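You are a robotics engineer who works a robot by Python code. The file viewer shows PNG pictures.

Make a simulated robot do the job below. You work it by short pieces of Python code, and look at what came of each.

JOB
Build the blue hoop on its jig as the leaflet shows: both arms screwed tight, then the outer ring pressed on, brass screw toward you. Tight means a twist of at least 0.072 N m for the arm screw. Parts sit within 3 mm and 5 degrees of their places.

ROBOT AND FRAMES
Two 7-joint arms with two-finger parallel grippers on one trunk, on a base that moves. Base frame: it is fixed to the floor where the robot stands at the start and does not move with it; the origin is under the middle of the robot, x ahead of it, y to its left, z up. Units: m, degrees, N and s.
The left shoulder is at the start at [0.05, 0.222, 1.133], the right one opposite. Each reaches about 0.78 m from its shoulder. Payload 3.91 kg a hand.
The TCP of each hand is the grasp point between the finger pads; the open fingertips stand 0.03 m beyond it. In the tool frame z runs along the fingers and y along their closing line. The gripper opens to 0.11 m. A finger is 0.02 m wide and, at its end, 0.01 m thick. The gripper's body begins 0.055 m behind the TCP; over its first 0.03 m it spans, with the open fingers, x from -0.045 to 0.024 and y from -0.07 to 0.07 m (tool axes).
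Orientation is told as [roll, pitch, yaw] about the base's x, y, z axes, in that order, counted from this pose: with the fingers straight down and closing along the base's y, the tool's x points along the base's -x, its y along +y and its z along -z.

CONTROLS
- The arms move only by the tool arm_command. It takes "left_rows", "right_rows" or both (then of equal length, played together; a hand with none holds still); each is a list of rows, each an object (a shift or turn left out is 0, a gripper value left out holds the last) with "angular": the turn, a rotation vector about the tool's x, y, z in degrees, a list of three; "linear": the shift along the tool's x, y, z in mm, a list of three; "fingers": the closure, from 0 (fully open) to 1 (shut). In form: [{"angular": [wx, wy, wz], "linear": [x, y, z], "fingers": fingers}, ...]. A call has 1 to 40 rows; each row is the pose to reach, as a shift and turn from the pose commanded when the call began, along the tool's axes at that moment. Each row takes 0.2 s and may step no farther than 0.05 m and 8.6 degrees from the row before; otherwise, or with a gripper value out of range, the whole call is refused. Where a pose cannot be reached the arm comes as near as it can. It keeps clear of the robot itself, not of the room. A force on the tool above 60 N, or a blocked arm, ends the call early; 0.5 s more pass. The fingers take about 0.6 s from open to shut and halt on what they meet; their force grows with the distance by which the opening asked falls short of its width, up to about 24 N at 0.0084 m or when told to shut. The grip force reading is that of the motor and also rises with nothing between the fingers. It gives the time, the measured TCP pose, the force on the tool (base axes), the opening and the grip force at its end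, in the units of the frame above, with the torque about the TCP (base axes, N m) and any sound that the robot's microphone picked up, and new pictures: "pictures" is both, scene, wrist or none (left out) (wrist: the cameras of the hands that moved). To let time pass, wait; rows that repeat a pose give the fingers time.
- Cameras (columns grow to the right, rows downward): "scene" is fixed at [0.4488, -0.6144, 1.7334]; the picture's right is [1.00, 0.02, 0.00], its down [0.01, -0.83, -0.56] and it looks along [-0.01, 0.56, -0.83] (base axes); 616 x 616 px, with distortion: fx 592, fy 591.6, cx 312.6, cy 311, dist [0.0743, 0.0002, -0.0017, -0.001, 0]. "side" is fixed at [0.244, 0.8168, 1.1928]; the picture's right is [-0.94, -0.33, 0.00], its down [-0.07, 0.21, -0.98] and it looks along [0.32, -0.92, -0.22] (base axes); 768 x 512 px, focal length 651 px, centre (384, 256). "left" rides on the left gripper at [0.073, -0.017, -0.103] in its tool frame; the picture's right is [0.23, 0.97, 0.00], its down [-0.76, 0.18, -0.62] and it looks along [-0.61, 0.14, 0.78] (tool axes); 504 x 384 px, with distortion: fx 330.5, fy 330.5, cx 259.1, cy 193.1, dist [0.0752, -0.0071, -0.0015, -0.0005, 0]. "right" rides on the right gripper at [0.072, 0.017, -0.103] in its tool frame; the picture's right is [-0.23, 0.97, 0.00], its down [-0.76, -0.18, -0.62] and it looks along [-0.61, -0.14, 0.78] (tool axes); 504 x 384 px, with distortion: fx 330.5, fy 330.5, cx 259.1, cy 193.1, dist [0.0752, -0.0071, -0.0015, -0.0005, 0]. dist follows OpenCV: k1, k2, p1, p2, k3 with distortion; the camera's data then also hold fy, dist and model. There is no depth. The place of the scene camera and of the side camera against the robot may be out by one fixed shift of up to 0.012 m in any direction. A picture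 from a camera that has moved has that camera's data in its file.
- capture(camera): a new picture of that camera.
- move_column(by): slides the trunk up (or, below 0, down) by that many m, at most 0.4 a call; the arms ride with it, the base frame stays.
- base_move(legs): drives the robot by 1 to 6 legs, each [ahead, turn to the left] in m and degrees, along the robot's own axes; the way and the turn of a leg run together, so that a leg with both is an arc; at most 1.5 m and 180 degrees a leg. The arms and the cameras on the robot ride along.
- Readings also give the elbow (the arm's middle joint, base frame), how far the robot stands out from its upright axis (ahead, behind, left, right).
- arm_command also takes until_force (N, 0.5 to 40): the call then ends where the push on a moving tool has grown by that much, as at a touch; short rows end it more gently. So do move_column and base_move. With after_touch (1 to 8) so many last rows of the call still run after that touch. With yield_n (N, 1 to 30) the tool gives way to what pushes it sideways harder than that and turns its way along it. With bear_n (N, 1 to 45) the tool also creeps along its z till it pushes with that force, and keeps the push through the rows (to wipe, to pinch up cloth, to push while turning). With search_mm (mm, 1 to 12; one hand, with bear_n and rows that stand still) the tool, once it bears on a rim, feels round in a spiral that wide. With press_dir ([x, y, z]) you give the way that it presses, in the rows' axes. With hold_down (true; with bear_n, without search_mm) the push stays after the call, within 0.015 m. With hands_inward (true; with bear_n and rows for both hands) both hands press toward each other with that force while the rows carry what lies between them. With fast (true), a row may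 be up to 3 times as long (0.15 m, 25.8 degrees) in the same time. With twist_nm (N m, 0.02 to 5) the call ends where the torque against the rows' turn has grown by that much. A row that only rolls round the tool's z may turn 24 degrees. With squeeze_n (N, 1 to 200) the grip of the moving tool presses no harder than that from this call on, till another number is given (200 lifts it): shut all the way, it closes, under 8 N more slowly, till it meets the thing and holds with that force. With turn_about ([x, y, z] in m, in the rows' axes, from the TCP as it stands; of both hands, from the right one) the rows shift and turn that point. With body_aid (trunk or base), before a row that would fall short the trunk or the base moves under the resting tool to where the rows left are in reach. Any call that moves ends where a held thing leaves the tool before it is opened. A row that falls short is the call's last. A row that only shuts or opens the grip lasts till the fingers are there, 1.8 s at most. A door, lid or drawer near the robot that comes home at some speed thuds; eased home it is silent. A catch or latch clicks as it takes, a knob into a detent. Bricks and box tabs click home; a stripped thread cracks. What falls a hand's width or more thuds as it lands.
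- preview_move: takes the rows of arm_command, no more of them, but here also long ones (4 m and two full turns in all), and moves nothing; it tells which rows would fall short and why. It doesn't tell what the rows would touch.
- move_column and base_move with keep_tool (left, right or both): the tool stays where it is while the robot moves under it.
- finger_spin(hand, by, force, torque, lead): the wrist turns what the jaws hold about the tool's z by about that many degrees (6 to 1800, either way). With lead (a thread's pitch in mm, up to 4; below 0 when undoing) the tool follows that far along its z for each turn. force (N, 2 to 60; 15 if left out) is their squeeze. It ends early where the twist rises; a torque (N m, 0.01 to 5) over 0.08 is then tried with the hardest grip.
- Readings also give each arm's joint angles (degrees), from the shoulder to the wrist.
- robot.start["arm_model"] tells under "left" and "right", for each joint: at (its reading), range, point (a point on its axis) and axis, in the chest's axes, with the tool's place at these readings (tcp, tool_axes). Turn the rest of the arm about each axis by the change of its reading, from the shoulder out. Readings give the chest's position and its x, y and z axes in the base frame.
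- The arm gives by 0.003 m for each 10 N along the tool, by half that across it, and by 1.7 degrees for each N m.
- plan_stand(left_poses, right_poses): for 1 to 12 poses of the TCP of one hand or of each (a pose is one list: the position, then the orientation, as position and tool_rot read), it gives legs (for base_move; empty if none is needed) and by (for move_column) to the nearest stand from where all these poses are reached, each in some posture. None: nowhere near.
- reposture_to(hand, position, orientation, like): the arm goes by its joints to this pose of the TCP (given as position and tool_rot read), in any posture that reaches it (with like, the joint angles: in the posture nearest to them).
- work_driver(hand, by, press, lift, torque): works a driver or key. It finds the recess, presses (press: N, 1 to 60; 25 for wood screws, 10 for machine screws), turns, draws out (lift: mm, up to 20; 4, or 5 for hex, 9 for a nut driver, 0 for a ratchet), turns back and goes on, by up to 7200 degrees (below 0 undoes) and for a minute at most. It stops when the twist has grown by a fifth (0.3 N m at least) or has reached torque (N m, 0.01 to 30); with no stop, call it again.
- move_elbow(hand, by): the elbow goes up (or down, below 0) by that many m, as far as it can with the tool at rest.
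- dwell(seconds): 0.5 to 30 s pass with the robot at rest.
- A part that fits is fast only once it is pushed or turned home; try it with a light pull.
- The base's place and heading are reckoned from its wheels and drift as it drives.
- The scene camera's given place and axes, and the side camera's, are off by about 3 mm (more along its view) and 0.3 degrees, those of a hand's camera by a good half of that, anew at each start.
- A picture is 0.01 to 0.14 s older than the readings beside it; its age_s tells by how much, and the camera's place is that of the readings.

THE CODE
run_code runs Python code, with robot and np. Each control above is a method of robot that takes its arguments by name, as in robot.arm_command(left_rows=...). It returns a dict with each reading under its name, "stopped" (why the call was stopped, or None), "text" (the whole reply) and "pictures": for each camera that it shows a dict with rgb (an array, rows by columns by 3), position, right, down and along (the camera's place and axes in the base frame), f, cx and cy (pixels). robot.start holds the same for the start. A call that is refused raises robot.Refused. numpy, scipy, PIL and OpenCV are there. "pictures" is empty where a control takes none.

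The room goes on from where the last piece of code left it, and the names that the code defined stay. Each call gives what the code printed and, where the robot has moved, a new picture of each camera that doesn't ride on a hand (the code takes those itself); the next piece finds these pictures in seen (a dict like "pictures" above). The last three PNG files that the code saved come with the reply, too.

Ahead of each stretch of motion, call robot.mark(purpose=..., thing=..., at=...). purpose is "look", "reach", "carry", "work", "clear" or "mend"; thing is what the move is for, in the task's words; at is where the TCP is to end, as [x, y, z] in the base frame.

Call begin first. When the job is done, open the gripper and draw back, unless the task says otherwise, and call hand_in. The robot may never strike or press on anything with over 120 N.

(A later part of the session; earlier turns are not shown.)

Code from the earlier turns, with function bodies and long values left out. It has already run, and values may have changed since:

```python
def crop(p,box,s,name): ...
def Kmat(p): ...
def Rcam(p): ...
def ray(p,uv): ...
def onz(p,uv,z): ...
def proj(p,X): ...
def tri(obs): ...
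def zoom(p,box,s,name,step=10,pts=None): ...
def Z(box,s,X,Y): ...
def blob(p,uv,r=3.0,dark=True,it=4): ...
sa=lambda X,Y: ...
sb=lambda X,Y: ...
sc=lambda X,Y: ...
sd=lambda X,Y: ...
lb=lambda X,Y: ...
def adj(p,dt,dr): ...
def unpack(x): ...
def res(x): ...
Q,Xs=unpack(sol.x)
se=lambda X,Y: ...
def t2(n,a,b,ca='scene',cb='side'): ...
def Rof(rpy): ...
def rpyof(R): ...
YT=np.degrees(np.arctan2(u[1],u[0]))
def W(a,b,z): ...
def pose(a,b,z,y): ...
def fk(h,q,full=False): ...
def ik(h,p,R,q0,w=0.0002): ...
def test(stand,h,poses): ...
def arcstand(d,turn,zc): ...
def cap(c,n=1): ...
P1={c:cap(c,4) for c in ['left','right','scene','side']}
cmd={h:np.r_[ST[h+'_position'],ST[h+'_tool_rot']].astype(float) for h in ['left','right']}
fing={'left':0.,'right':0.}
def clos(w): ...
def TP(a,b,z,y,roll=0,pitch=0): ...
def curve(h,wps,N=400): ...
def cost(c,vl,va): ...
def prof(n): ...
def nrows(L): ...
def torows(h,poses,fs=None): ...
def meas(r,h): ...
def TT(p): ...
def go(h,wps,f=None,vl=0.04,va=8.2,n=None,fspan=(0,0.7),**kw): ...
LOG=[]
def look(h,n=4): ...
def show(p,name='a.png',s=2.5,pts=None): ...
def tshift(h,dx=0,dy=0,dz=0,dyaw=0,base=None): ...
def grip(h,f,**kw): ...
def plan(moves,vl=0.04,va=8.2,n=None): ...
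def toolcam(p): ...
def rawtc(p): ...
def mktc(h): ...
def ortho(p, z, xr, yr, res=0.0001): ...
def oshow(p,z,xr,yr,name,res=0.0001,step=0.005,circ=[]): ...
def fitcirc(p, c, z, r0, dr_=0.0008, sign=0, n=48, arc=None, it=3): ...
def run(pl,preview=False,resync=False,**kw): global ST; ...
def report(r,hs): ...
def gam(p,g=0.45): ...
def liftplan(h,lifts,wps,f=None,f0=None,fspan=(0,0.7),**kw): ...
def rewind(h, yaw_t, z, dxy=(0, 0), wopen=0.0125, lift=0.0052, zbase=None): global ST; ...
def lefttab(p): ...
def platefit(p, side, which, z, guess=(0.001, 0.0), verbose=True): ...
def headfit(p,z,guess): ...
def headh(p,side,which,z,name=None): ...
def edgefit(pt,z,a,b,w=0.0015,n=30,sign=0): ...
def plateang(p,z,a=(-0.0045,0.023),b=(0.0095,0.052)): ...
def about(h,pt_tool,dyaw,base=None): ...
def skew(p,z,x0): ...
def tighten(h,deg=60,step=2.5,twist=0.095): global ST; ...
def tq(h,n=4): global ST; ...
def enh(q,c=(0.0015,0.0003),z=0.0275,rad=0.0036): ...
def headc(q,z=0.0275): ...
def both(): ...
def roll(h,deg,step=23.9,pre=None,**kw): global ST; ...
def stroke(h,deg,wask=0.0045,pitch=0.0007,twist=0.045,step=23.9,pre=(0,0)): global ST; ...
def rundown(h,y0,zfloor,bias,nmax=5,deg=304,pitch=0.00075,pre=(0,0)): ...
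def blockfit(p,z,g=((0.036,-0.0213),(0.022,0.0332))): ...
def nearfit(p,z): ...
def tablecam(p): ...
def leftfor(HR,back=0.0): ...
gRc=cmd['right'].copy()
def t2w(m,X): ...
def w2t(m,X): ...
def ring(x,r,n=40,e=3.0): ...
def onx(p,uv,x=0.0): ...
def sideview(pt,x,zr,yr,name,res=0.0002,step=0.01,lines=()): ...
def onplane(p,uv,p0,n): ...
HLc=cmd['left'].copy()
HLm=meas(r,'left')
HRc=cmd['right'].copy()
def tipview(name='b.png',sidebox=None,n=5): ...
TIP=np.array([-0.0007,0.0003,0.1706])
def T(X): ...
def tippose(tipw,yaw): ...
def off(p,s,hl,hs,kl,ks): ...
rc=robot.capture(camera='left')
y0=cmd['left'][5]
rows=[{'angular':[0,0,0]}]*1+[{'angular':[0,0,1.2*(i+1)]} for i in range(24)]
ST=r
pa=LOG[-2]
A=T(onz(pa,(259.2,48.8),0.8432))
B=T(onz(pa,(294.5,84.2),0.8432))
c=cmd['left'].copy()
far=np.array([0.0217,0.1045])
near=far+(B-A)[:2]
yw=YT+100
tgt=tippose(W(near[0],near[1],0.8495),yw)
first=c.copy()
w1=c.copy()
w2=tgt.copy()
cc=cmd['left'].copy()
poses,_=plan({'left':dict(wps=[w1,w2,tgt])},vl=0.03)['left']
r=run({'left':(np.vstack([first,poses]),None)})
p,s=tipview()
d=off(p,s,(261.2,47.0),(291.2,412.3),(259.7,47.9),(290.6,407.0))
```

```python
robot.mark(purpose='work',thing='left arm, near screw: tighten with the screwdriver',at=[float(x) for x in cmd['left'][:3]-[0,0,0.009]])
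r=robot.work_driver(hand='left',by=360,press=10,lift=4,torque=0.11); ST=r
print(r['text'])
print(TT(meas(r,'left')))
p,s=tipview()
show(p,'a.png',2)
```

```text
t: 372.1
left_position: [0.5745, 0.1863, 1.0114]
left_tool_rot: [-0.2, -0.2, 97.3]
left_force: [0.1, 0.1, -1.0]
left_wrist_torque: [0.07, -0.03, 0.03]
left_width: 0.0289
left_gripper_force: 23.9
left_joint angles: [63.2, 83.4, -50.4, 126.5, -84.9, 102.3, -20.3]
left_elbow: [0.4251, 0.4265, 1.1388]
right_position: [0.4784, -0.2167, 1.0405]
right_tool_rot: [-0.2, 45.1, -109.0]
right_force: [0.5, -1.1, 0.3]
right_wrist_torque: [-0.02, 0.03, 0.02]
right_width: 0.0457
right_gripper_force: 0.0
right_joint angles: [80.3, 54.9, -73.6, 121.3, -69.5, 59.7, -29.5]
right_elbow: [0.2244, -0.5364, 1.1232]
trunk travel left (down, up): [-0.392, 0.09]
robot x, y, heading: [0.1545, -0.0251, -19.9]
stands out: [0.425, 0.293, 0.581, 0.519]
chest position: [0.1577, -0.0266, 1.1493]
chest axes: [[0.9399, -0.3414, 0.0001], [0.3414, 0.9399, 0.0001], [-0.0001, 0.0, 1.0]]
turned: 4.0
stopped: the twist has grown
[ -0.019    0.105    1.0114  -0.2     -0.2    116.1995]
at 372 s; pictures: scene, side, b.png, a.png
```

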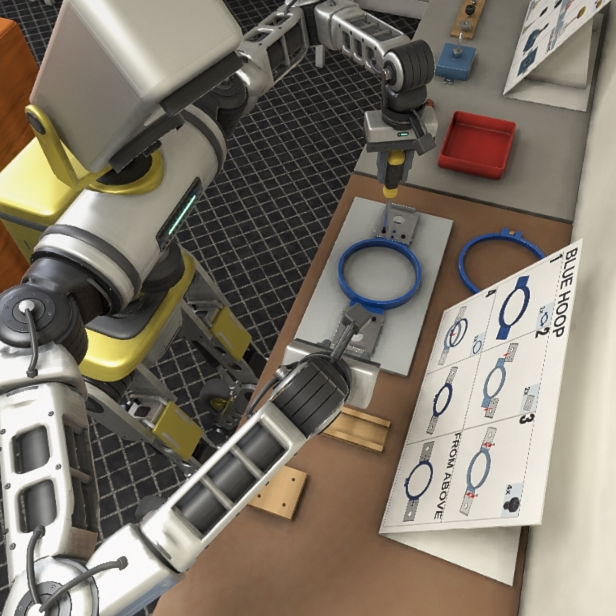

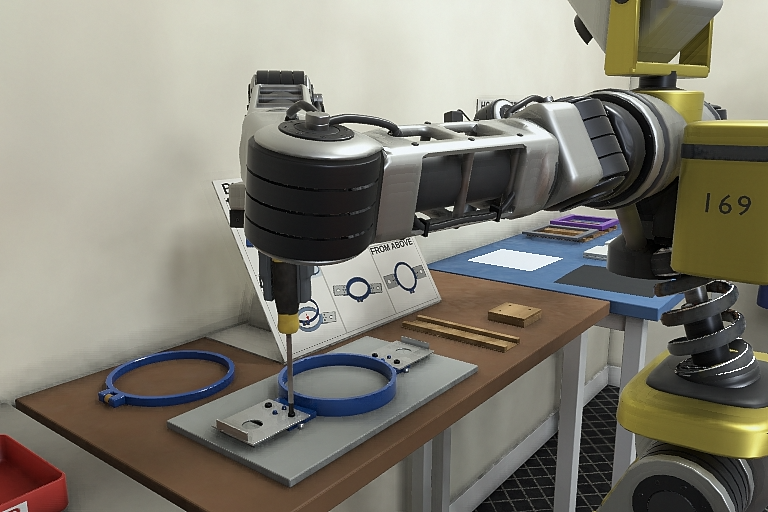

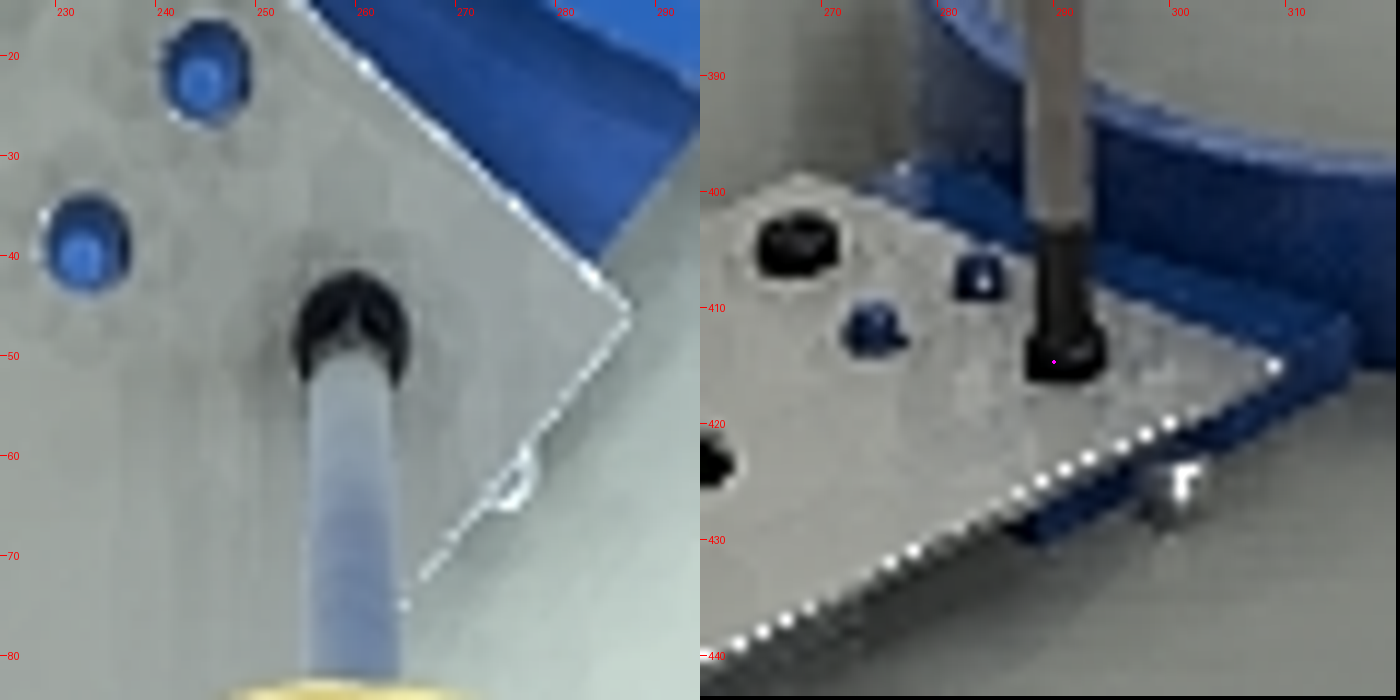

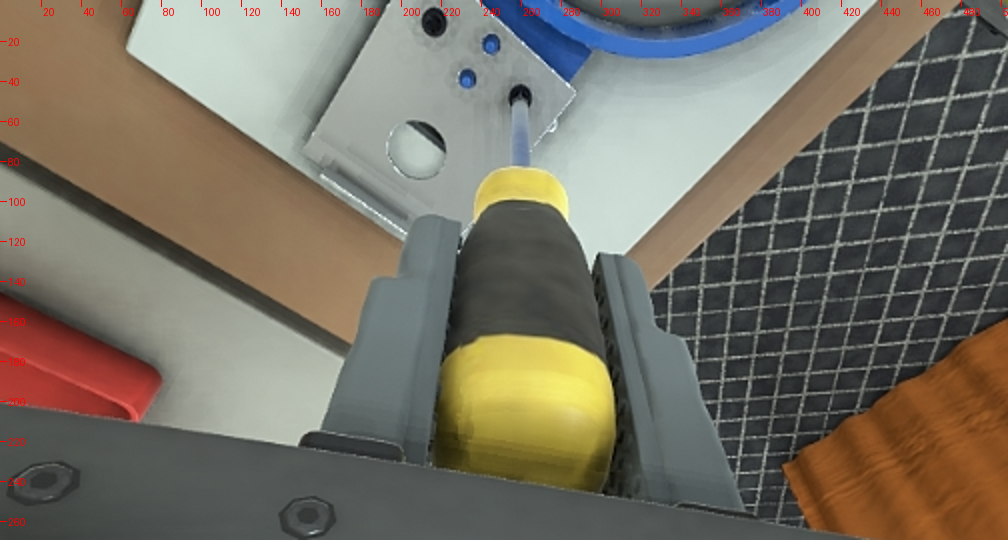

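```python
print(TT(HLc),TT(HLm),TT(HRc),TT(gRc),TT(cmd['right']),fing)
cmd['left']=meas(ST,'left'); c=cmd['left'].copy()
first=c.copy(); first[2]+=0.007; first[5]+=1
w1=c.copy(); w1[2]=1.045; w1[5]+=8
w2=TP(-0.005,-0.03,1.045,155,3); w3=TP(0.015,-0.15,1.035,178,24)
HL2=HLc.copy(); HL2[5]+=360*np.round((YT+180-HL2[5])/360)
cc=cmd['left'].copy(); cmd['left']=first
poses,_=plan({'left':dict(wps=[w1,w2,w3,HL2])},vl=0.04)['left']; cmd['left']=cc
Lp=np.vstack([first,poses])
for q in Lp: print(TT(q),T(t2w(q,TIP)))
pr=run({'left':(Lp,None)},preview=True)
```

```text
[  0.02    -0.2198   1.0219  41.6      0.     180.    ] [  0.0204  -0.2206   1.0216  41.7     -0.1    180.0995] [  0.02  -0.27   1.     0.    45.   -90.  ] [ 0.1542 -0.592   0.8545  0.      0.      0.8995] [  0.02    -0.3089   1.0389   0.      45.     -90.    ] {'left': 1.0, 'right': 0.5818181818181818}
[ -0.019    0.105    1.0184  -0.2     -0.2    117.1995] [-0.0193  0.1063  0.8478]
[ -0.0187   0.1029   1.027   -0.1498  -0.1969 119.9428] [-0.0193  0.1041  0.8564]
[ -0.0173   0.0887   1.0381   0.1863  -0.1759 126.1069] [-0.0187  0.0892  0.8675]
[ -0.0145   0.0624   1.0439   0.8101  -0.1369 133.6264] [-0.0173  0.0613  0.8733]
[ -0.0113   0.0308   1.045    1.5826  -0.0902 141.1319] [-0.0152  0.0275  0.8745]
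[ -0.0075  -0.0024   1.0445   3.1648  -0.0489 148.5016] [-0.0133 -0.0102  0.8742]
[ -0.0033  -0.0352   1.0435   5.9278  -0.0197 155.5136] [-0.0114 -0.0512  0.8738]
[  0.0013  -0.0668   1.0417   9.8173  -0.0036 161.9696] [-0.0085 -0.0946  0.8737]
[  0.0061  -0.0966   1.0394  14.6746   0.     167.7342] [-0.0038 -0.139   0.8745]
[  0.0106  -0.127    1.0363  20.4606   0.     172.5598] [ 0.0021 -0.1863  0.8765]
[  0.0144  -0.1583   1.0322  27.0512   0.     176.2119] [ 0.0086 -0.2359  0.8804]
[  0.0176  -0.1895   1.0273  34.1812   0.     178.6553] [ 0.0146 -0.2855  0.8863]
[  0.0194  -0.2116   1.0234  39.5597   0.     179.7326] [ 0.0182 -0.3205  0.8921]
[  0.02    -0.2198   1.0219  41.6      0.     180.    ] [ 0.0193 -0.3333  0.8945]
14 rows; every row is in reach
at 372 s; pictures: scene, side
```

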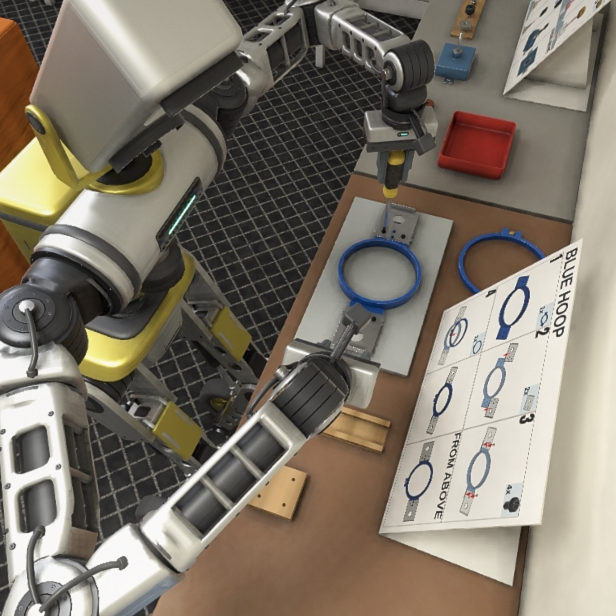

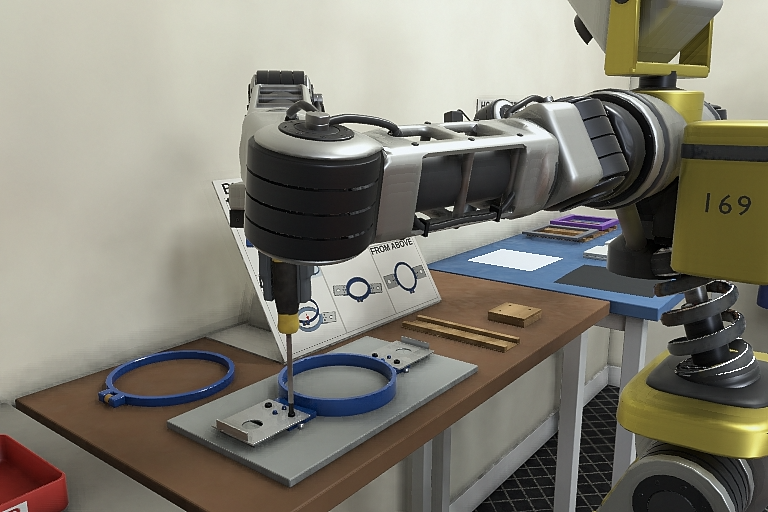

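```python
R0=cmd['right'].copy(); HR2=HRc.copy(); HR2[5]+=360*np.round((R0[5]-HR2[5])/360)
nL=len(Lp); ks=[0.15,0.5,0.85,1.0]
Rp=np.vstack([np.repeat([R0],nL-1,0)]+[R0+(HR2-R0)*k for k in ks])
Lp2=np.vstack([Lp,np.repeat([Lp[-1]],len(Rp)-nL,0)])
robot.mark(purpose='carry',thing='screwdriver (back to the right hand)',at=[float(x) for x in HL2[:3]])
r=run({'left':(Lp2,None),'right':(Rp,None)})
pr_=look('right',4); pl_=look('left',4)
show(pr_,'a.png',2); show(pl_,'b.png',2)
```

```text
Traceback (most recent call last):
  File "code104", line 6, in <module>
    r=run({'left':(Lp2,None),'right':(Rp,None)})
  File "code22", line 5, in run
    args={h+'_rows':torows(h,*pl[h]) for h in pl}
                    ~~~~~~^^^^^^^^^^
  File "code12", line 21, in torows
    p0=cmd[h][:3];Ra=Rof(cmd[h][3:]); rows=[]
                     ~~~^^^^^^^^^^^^
  File "code7", line 3, in Rof
    def Rof(rpy): return Rot.from_euler('xyz',rpy,degrees=True).as_matrix()@R0
                         ~~~~~~~~~~~~~~~~~~~~~~~~~~~~~~~~~~~~~~~~~~~~~~~~~~^~~
ValueError: matmul: Input operand 1 has a mismatch in its core dimension 0, with gufunc signature (n?,k),(k,m?)->(n?,m?) (size 6 is different from 3)
at 372 s; pictures: none, as the robot has not moved
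```

```python
R0=np.diag([-1.,1.,-1.])
chk=T(t2w(Lp[-1],TIP)); print(chk); assert np.allclose(chk,[0.0193,-0.3333,0.8945],atol=2e-4)
robot.mark(purpose='carry',thing='screwdriver (back to the right hand)',at=[float(x) for x in HL2[:3]])
r=run({'left':(Lp2,None),'right':(Rp,None)})
pr_=look('right',4); pl_=look('left',4)
show(pr_,'a.png',2); show(pl_,'b.png',2)
```

```text
[ 0.0193 -0.3333  0.8945]
left at [  0.0187  -0.2218   1.0206  41.4      0.1    179.7995] err mm [-1.8 -1.5 -1.3] F [0.7, 0.4, -1.6] Tq [0.04, 0.01, 0.01] w 0.0289 g 23.9 q [68.3, 40.6, -63.3, 121.1, -88.5, 68.3, 75.9]
right at [  0.0201  -0.2681   1.002   -0.3     45.1    -90.1005] err mm [0.7 1.7 2. ] F [-0.9, -0.6, -0.1] Tq [0.01, 0.0, 0.0] w 0.0457 g 0.1 q [76.3, 47.9, -78.2, 120.6, -79.6, 54.0, -24.7]
t 375.9 | left joints allow a turn about the tool's z of: [240.0, -90.0] / right joints allow a turn about the tool's z of: [200.0, -150.0]
at 376 s; pictures: scene, side, a.png, b.png
```

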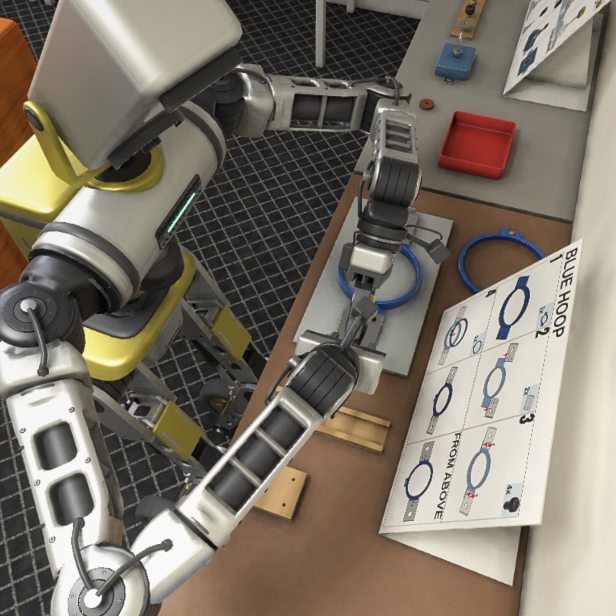

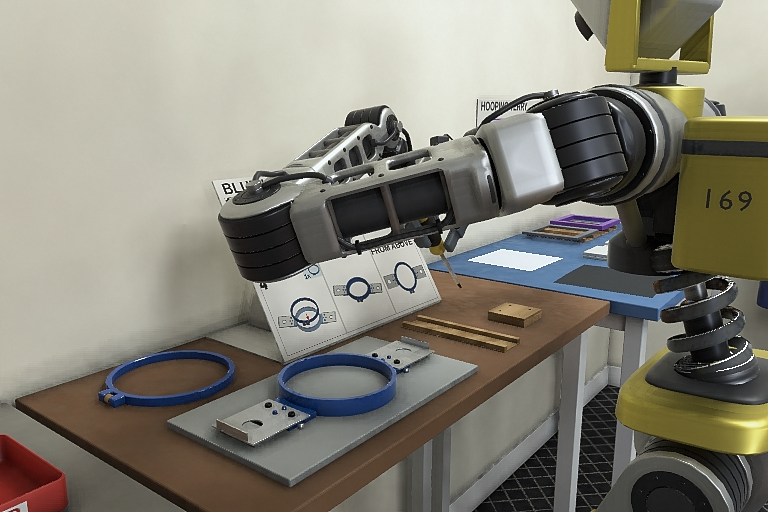

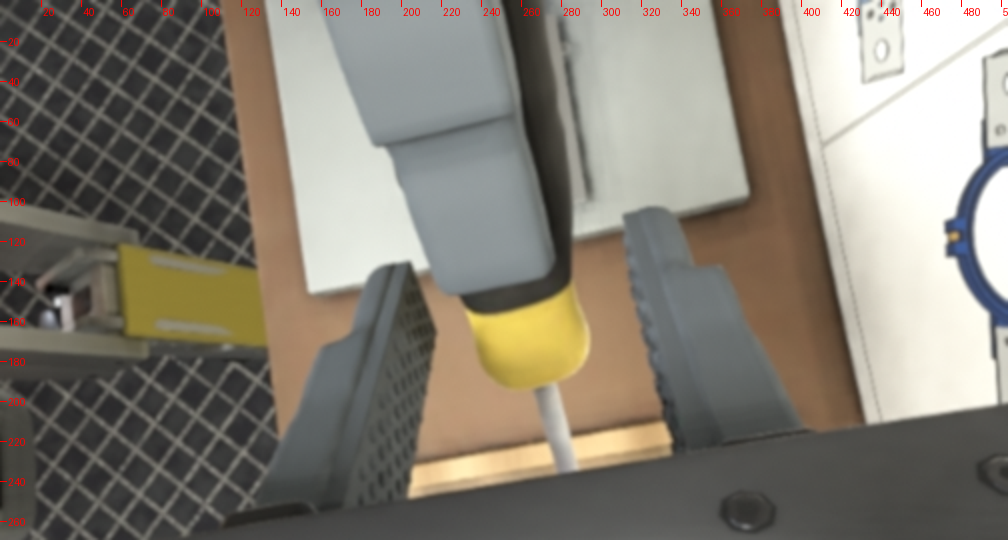

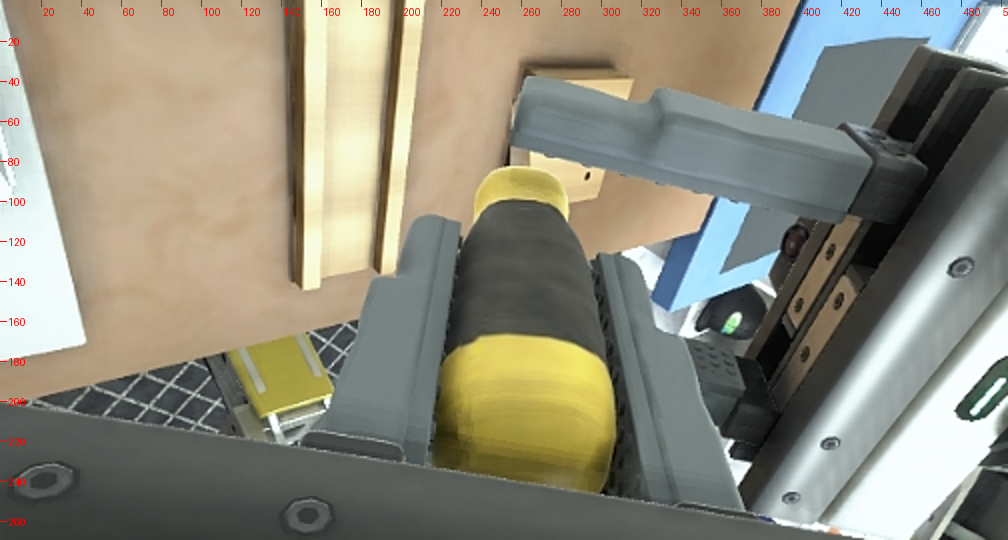

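```python
for i,q in enumerate(LOG[-24:]): print(i-24,q['cam'],TT(q['meas']),q['w'])
c=[q for q in LOG[:-2] if q['cam']=='left' and abs(q['meas'][3]-41.7)<1]
c2=[q for q in LOG[:-2] if q['cam']=='right' and abs(q['meas'][4]-45)<1]
show(c[-1],'a.png',2); show(c2[-1],'b.png',2)
```

```text
-24 right [ 0.1543 -0.5917  0.8554 -0.2     0.      0.7995] 0.0467
-23 right [ 0.1542 -0.5918  0.8552 -0.2    -0.1     0.7995] 0.0267
-22 left [-0.0205  0.1055  0.8875 -0.5     0.1    49.0995] 0.0148
-21 left [  0.0202  -0.1684   1.0776  44.8      0.     179.7995] 0.0521
-20 right [  0.0201  -0.2686   1.0018  -0.3     45.1    -90.1005] 0.0267
-19 left [  0.0204  -0.2202   1.0214  41.5     -0.2    180.0995] 0.0459
-18 left [  0.0204  -0.2206   1.0216  41.7     -0.1    180.0995] 0.029
-17 right [  0.0202  -0.2691   1.0018  -0.2     45.1    -90.0005] 0.0267
-16 left [  0.0205  -0.2207   1.0213  41.7     -0.2    180.0995] 0.029
-15 left [ -0.0192  -0.1049   1.0286  -0.1      0.     179.8995] 0.029
-14 left [ -0.0192  -0.1049   1.0286  -0.1      0.     179.8995] 0.029
-13 left [ -0.0162  -0.1031   1.0179   0.       0.     179.8995] 0.029
-12 left [ -0.0181  -0.1046   1.0115  -0.6      0.3    124.8995] 0.029
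-11 left [ -0.0184  -0.1052   1.0115  -0.7      0.1    120.2995] 0.029
-10 left [  0.0236  -0.1031   1.0204   0.      -0.1    122.8995] 0.029
-9 left [ 0.0218 -0.1032  1.0116 -0.2     0.4    60.9995] 0.029
-8 left [  0.0206   0.1058   1.0202   0.2      0.2    139.9995] 0.029
-7 left [  0.0226   0.1044   1.0201   0.3      0.2    139.8995] 0.029
-6 left [  0.0216   0.1052   1.014    0.       0.6    120.5995] 0.0289
-5 left [ 0.0182  0.1062  1.0112 -0.5    -0.4     8.3995] 0.0289
-4 left [-0.0156  0.1042  1.0201  0.      0.     99.8995] 0.0289
-3 left [ -0.019    0.105    1.0114  -0.2     -0.2    116.1995] 0.0289
-2 right [  0.0201  -0.2681   1.002   -0.3     45.1    -90.1005] 0.0457
-1 left [  0.0187  -0.2218   1.0206  41.4      0.1    179.7995] 0.0289
at 376 s; pictures: a.png, b.png
```

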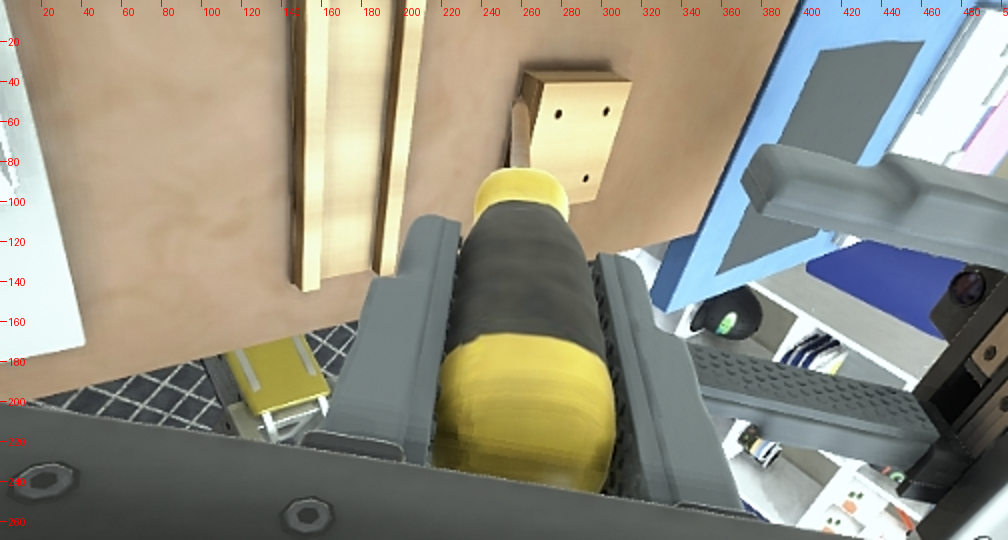

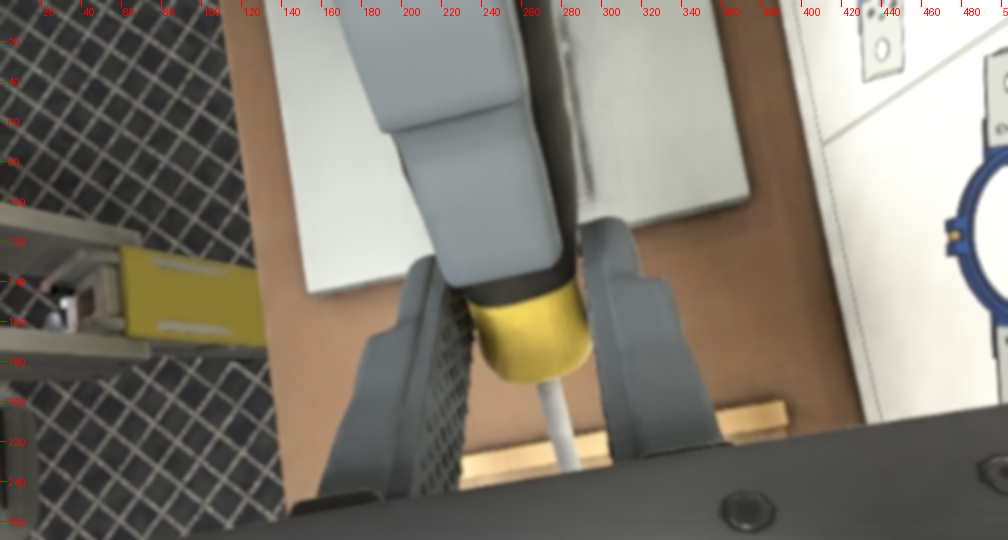

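```python
robot.mark(purpose='reach',thing='screwdriver (right hand takes it back)',at=[float(x) for x in cmd['right'][:3]])
r=grip('right',1.0)
print(r['left_force'],r['left_wrist_torque'])
sS=cap('side',6); sS.update({k:Q['side'][k] for k in ['position','right','down','along']})
sC=cap('scene',6); sC.update({k:Q['scene'][k] for k in ['position','right','down','along']})
zoom(sS,(85,335,250,425),8,'a.png',10)
zoom(sC,(445,215,565,315),9,'b.png',10)
show(P1['left'],'c.png',2)
```

```text
right at [  0.02    -0.2686   1.0021  -0.5     45.1    -90.2005] err mm [0.4 1.3 2.1] F [-2.7, -1.0, -0.3] Tq [-0.01, 0.0, -0.02] w 0.027 g 23.8 q [76.3, 48.0, -78.1, 120.5, -79.3, 54.1, -24.8]
t 377.1 | right joints allow a turn about the tool's z of: [200.0, -140.0]
[1.8, 0.3, -1.0] [0.01, -0.08, 0.07]
at 377 s; pictures: scene, side, a.png, b.png, c.png
```

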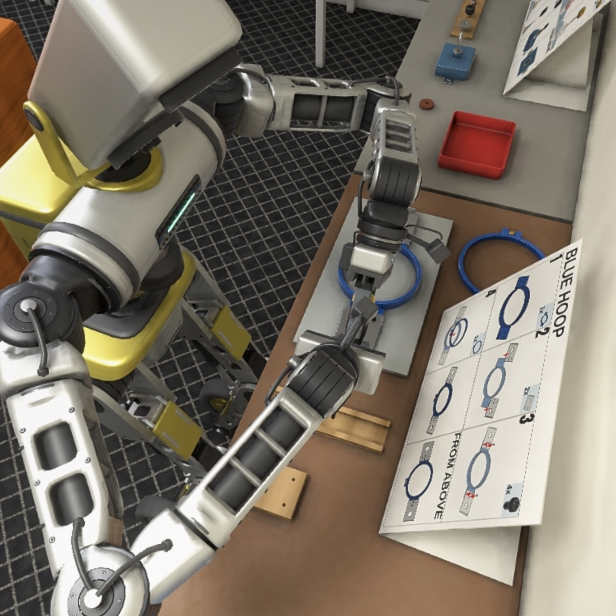

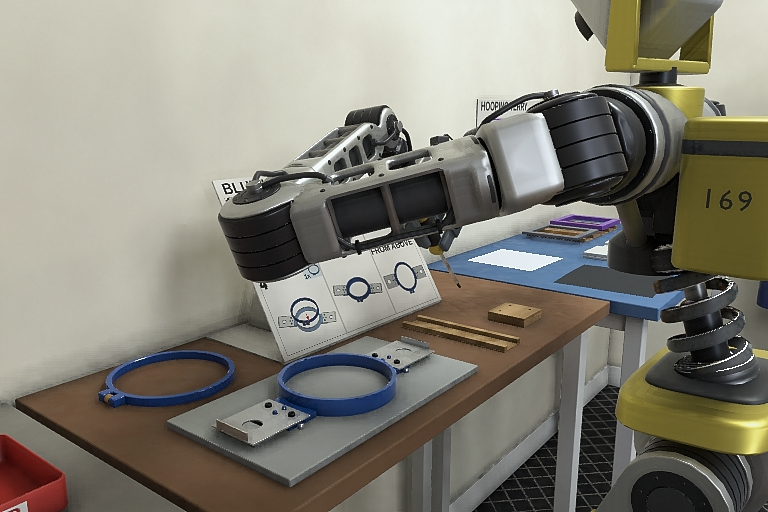

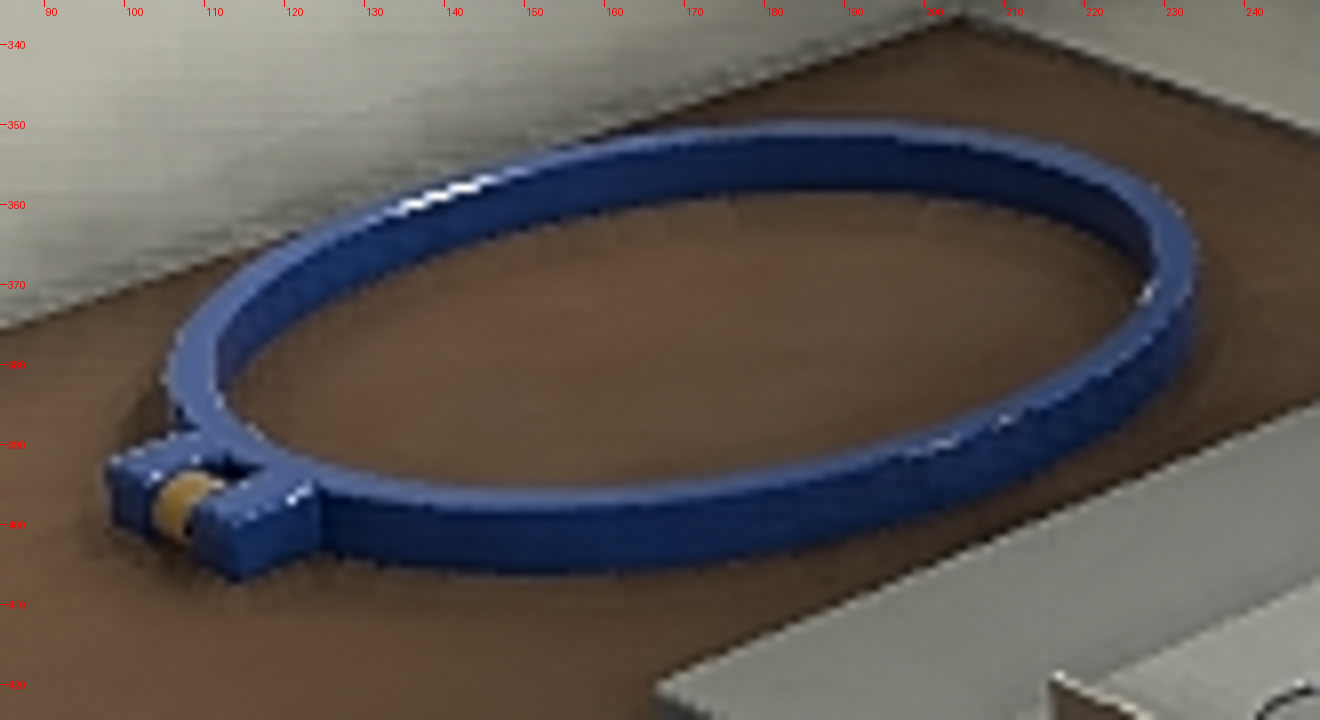

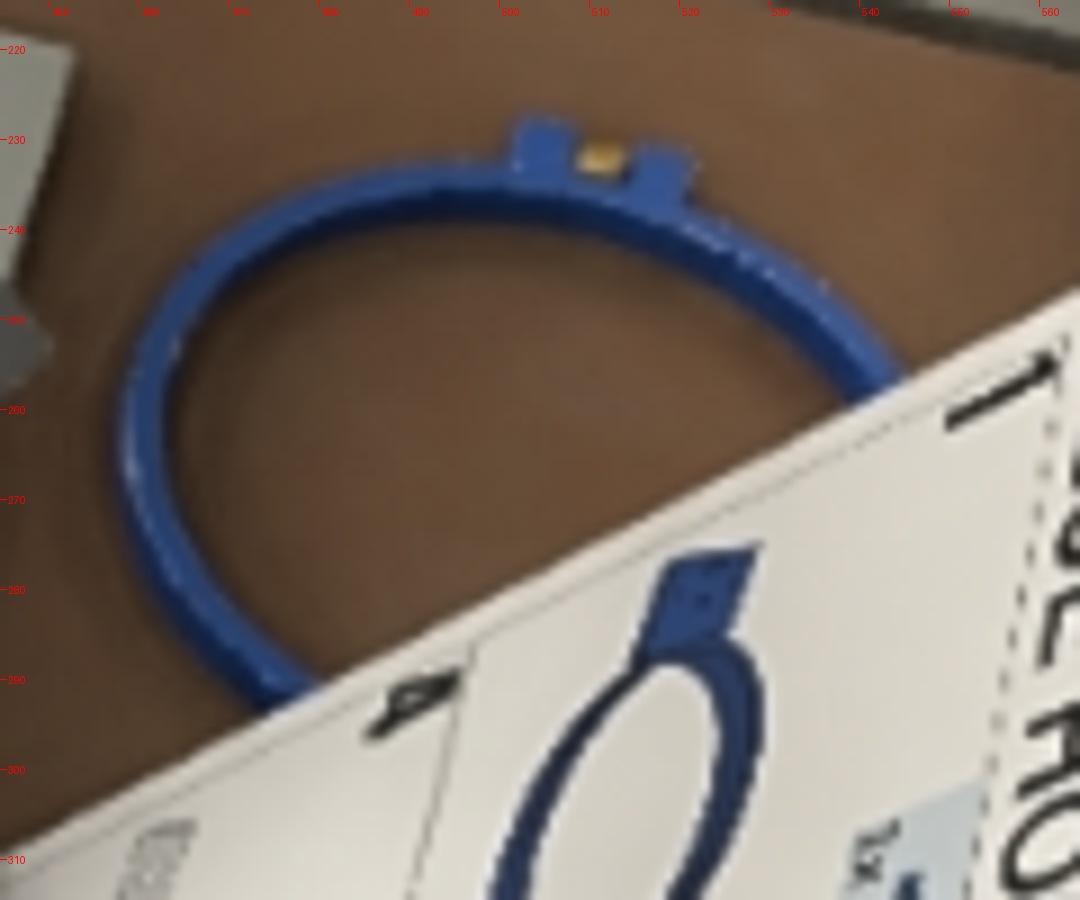

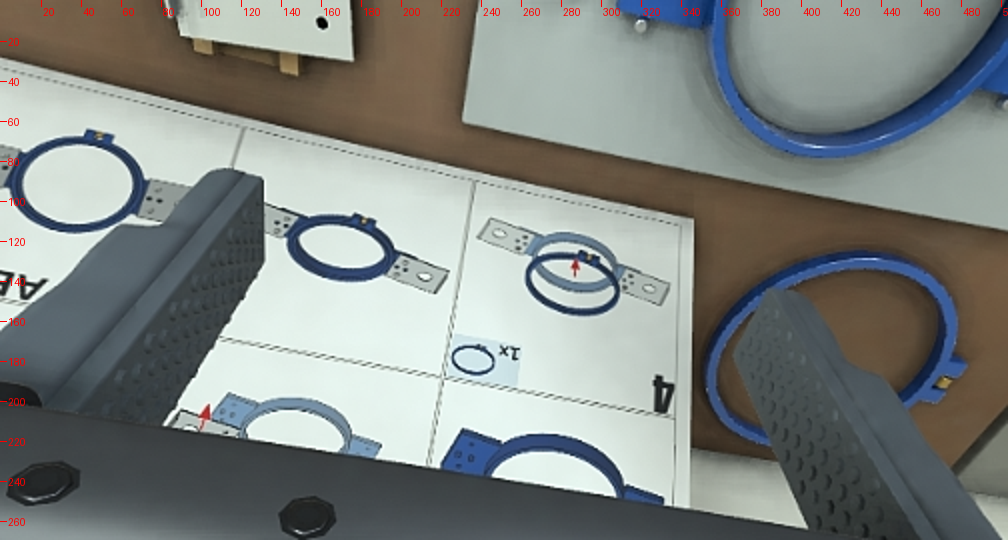

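```python
for k,pp in (('a',sS),('b',sC),('c',P1['left'])):
    oshow(tablecam(pp),0.830,(0.11,0.32),(0.01,0.23),k+'.png')
```

```text
at 377 s; pictures: none, as the robot has not moved
```

```python
ims=[oshow(tablecam(pp),0.830,(0.11,0.32),(0.01,0.23),None,res=0.0003,step=0.01) for pp in (sS,sC,P1['left'])]
for k,im in zip('abc',ims): im.save('o'+k+'.png'); print(im.size)
```

```text
(734, 701)
(734, 701)
(734, 701)
at 377 s; pictures: oa.png, ob.png, oc.png
```

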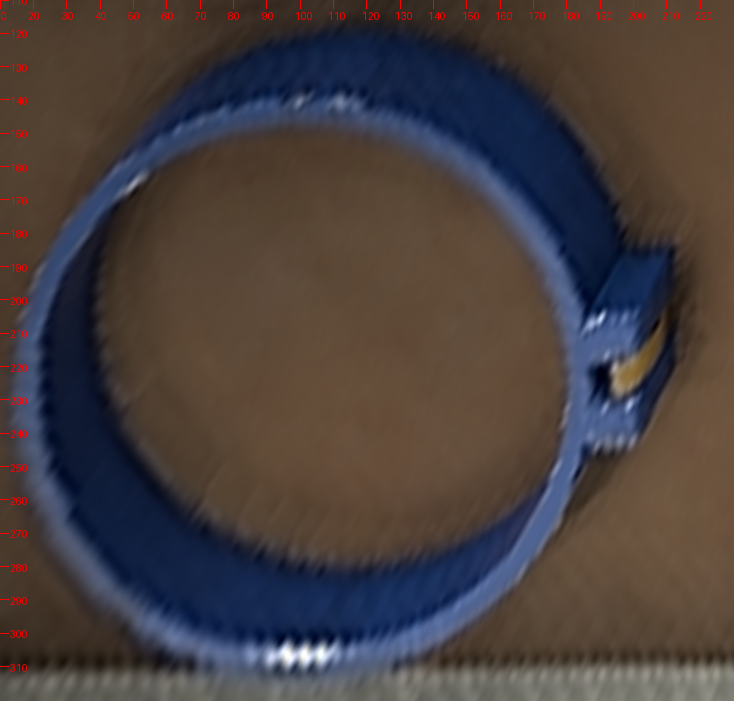

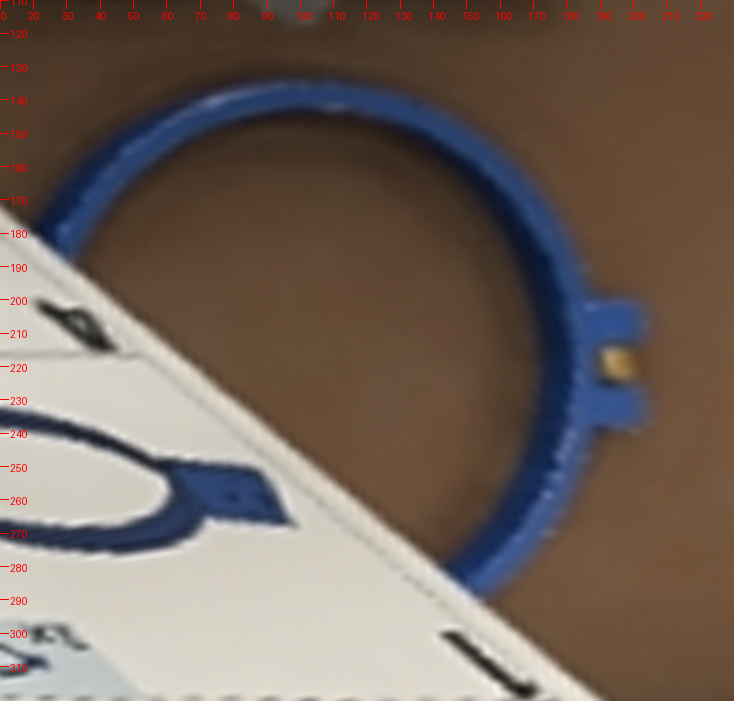

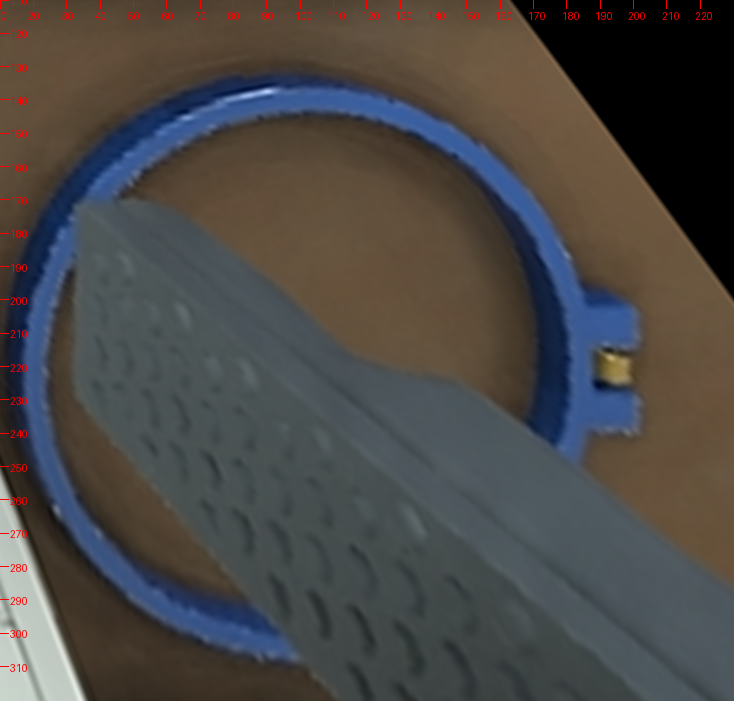

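```python
for z in (0.830,0.832):
  for nm,pp,arc in (('side',sS,None),('scene',sC,(20,220)),('left',P1['left'],None)):
    tp=tablecam(pp)
    c0=(0.222,0.102)
    print(z,nm,'in',np.round(fitcirc(tp,c0,z,0.0775,0.003,0,arc=arc)*1000,1),'out',np.round(fitcirc(tp,c0,z,0.085,0.003,0,arc=arc)*1000,1))
ims=[oshow(tablecam(pp),0.849,(-0.1,0.1),(-0.12,0.12),None,res=0.0003,step=0.01) for pp in (LOG[-12],LOG[-9],sS)]
for k,im in zip('abc',ims): im.save('o'+k+'.png')
```

```text
0.83 side in [226.  100.8  79.1   0.5] out [222.3 102.3  83.8   1.1]
0.83 scene in [220.5 103.4  78.4   0.2] out [221.1 102.8  87.    0.3]
0.83 left in [221.8 102.4  78.6   0.5] out [221.8 102.1  85.8   0.3]
0.832 side in [221.6 103.6  78.8   0.5] out [221.4 103.5  86.5   0.5]
0.832 scene in [220.2 101.7  78.1   0.2] out [220.8 101.   86.8   0.3]
0.832 left in [220.6 101.   78.2   0.5] out [220.7 100.8  85.4   0.4]
at 377 s; pictures: oa.png, ob.png, oc.png
```

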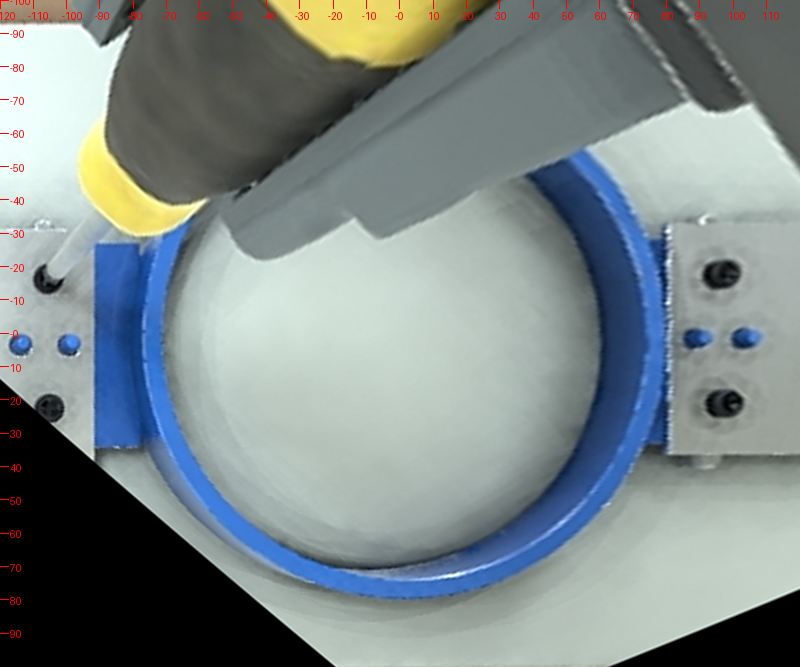

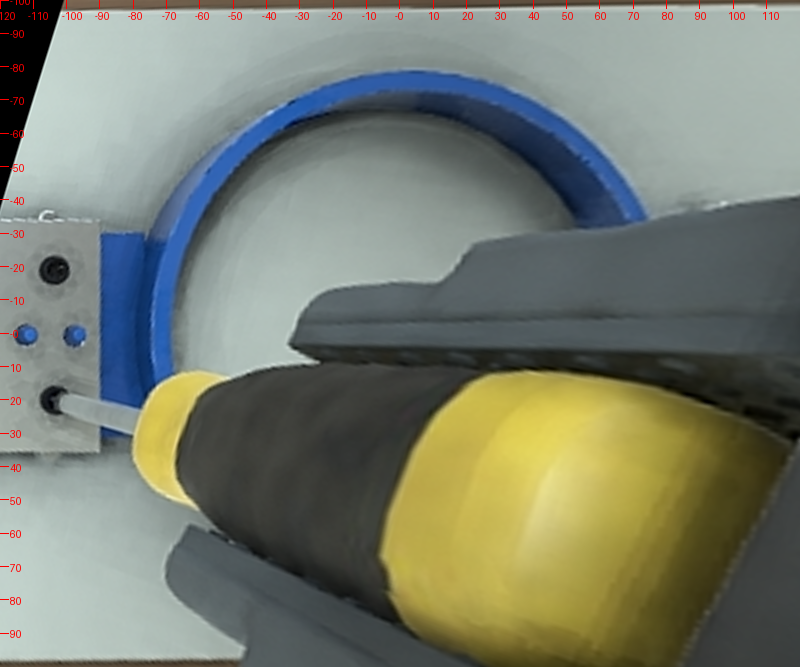

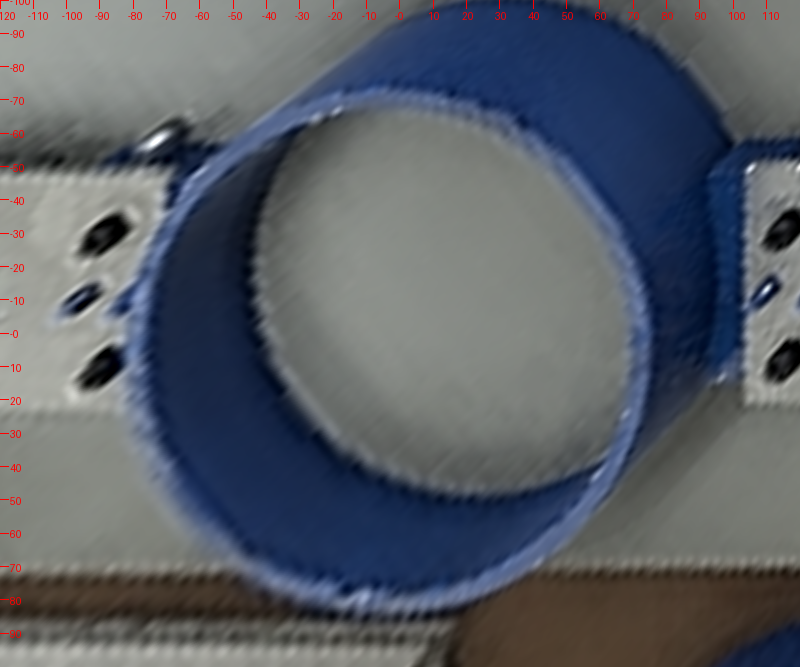

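```python
def ringfit(tp,c,z,rm,hw,arc=None,n=60,it=3):
    # fit middle line of the light-blue top band: both edges
    img=tp['rgb'].astype(float); c=np.array(c,float); out=[]
    a=fitcirc(tp,c,z,rm-hw,0.0028,0,n=n,arc=arc); b=fitcirc(tp,c,z,rm+hw,0.0028,0,n=n,arc=arc)
    return a,b
views=[('L-12',LOG[-12],(-100,130)),('L-9',LOG[-9],(115,280)),('side',sS,None)]
for z in (0.849,0.851,0.853):
    for nm,pp,arc in views:
        tp=tablecam(pp); c0=(0.002,0.0) if nm!='side' else ((0.853-z)*1.6+0.0,-(0.853-z)*1.0)
        a,b=ringfit(tp,c0,z,0.074,0.003,arc)
        print(z,nm,np.round(a*1000,1),np.round(b*1000,1))
```

```text
0.849 L-12 [ 1.3  1.1 72.4  0.2] [ 0.7  1.2 78.7  0.3]
0.849 L-9 [-3.5 -4.6 64.1  0.3] [-1.8 -0.6 74.2  0.6]
0.849 side [ 5.1 -4.1 72.8  0.4] [ 5.1 -3.9 78.6  0.4]
0.851 L-12 [ 1.6 -0.  71.8  0.1] [ 1.   0.1 78.1  0.3]
0.851 L-9 [-0.4  2.3 72.   0.1] [-2.  -1.5 74.   0.7]
0.851 side [ 1.9 -0.5 72.4  0.4] [ 1.9 -0.4 78.2  0.5]
0.853 L-12 [ 1.8 -1.2 71.3  0.1] [ 1.2 -1.1 77.5  0.3]
0.853 L-9 [-0.3  1.  71.5  0.1] [-0.2  1.  77.4  0.1]
0.853 side [-1.4  2.9 72.   0.5] [-1.3  3.1 77.8  0.4]
at 377 s; pictures: none, as the robot has not moved
```

```python
LUG=np.array([0.2205,0.1955])
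cL=cmd['left'].copy()
b1=tshift('left',dz=-0.075)
hovL=TP(LUG[0],LUG[1],0.895,90.5)
wl=[b1,TP(0.03,-0.08,1.09,172,22),TP(0.07,0.08,1.05,140,3),TP(0.20,0.19,0.98,100,0),TP(LUG[0],LUG[1],0.94,90.5),hovL]
g2=gRc.copy(); g2[5]+=360*np.round((YT-g2[5])/360)
hovR=g2.copy(); hovR[2]+=0.012
aR=g2.copy(); aR[2]+=0.07
wr=[TP(0.02,-0.35,1.0,-86,0,42),TP(0.04,-0.50,1.0,-50,0,18),TP(0.13,-0.585,0.96,-8,0,2),aR,hovR]
pl=plan({'left':dict(wps=wl),'right':dict(wps=wr,delay=2)},vl=0.042)
n=len(pl['left'][0]); print(n)
TIPR=w2t(meas(ST,'right'),t2w(meas(ST,'left'),TIP)); BUTR=w2t(meas(ST,'right'),t2w(meas(ST,'left'),[0,0,-0.035])); print(TIPR,BUTR)
for a,b in zip(pl['left'][0],pl['right'][0]): print(np.round(TT(a),3),np.round(TT(b),3),np.round(T(t2w(b,TIPR)),3), 'butt in left tool',np.round(w2t(a,t2w(b,BUTR)),3))
pr=run(pl,preview=True)
```

```text
19
[-0.1239 -0.0008  0.0305] [ 0.0813 -0.001   0.0179]
[  0.02   -0.21    1.032  41.513   0.    179.964] [  0.02  -0.27   1.     0.    45.   -90.  ] [ 0.019 -0.336  0.891] butt in left tool [-0.001  0.001 -0.017]
[  0.021  -0.188   1.053  40.561   0.    179.576] [  0.02  -0.27   1.     0.    45.   -90.  ] [ 0.019 -0.336  0.891] butt in left tool [-0.001  0.004  0.014]
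[  0.022  -0.156   1.074  37.375   0.    178.276] [  0.02   -0.285   1.      0.     44.375 -89.149] [ 0.02  -0.352  0.892] butt in left tool [-0.002  0.028  0.059]
[  0.025  -0.122   1.084  31.188   0.    175.738] [  0.021  -0.318   1.      0.     42.394 -86.345] [ 0.025 -0.388  0.894] butt in left tool [-0.001  0.084  0.101]
[  0.03   -0.089   1.085  25.003   0.    171.752] [  0.023  -0.358   1.      0.     38.858 -81.189] [ 0.034 -0.434  0.899] butt in left tool [0.009 0.157 0.126]
[  0.037  -0.056   1.082  19.826   0.    166.502] [  0.026  -0.394   1.      0.     34.491 -74.717] [ 0.048 -0.476  0.905] butt in left tool [0.031 0.232 0.137]
[  0.044  -0.024   1.075  15.402   0.    160.597] [  0.03   -0.424   1.      0.     30.128 -68.192] [ 0.063 -0.51   0.911] butt in left tool [0.067 0.299 0.134]
[  0.052   0.008   1.068  11.528   0.    154.315] [  0.035  -0.45    0.999   0.     25.904 -61.577] [ 0.081 -0.537  0.918] butt in left tool [0.117 0.357 0.123]
[  0.063   0.039   1.059   8.234   0.    147.712] [  0.042  -0.474   0.997   0.     21.957 -54.793] [ 0.101 -0.559  0.923] butt in left tool [0.18  0.403 0.107]
[  0.077   0.067   1.049   5.582   0.    140.825] [  0.051  -0.496   0.994   0.     18.291 -47.854] [ 0.123 -0.577  0.926] butt in left tool [0.253 0.435 0.089]
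[  0.094   0.093   1.038   3.58    0.    133.723] [  0.062  -0.516   0.99    0.     14.906 -40.773] [ 0.146 -0.589  0.928] butt in left tool [0.335 0.449 0.073]
[  0.115   0.116   1.026   2.21    0.    126.471] [  0.076  -0.533   0.984   0.     11.801 -33.565] [ 0.171 -0.597  0.929] butt in left tool [0.421 0.445 0.06 ]
[  0.138   0.137   1.013   1.435   0.    119.132] [  0.091  -0.548   0.977   0.      8.956 -26.25 ] [ 0.196 -0.601  0.928] butt in left tool [0.508 0.422 0.052]
[  0.161   0.157   1.      0.901   0.    111.769] [  0.107  -0.563   0.969   0.      6.203 -18.9  ] [ 0.22  -0.602  0.926] butt in left tool [0.595 0.38  0.046]
[  0.185   0.176   0.985   0.411   0.    104.403] [  0.123  -0.576   0.96    0.      3.532 -11.519] [ 0.242 -0.601  0.922] butt in left tool [0.678 0.321 0.041]
[ 0.206  0.191  0.966  0.034  0.    97.031] [ 0.141 -0.588  0.944  0.     1.121 -4.051] [ 0.264 -0.598  0.911] butt in left tool [0.75  0.24  0.039]
[ 0.218  0.195  0.933  0.     0.    91.612] [ 0.152 -0.591  0.907  0.     0.162  0.181] [ 0.276 -0.592  0.876] butt in left tool [0.783 0.169 0.044]
[ 0.22   0.195  0.905  0.     0.    90.567] [ 0.154 -0.592  0.877  0.     0.01   0.857] [ 0.278 -0.591  0.847] butt in left tool [0.788 0.155 0.046]
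[ 0.22   0.196  0.895  0.     0.    90.5  ] [ 0.154 -0.592  0.866  0.     0.     0.899] [ 0.278 -0.591  0.836] butt in left tool [0.788 0.155 0.046]
19 rows; every row is in reach
at 377 s; pictures: scene, side
```

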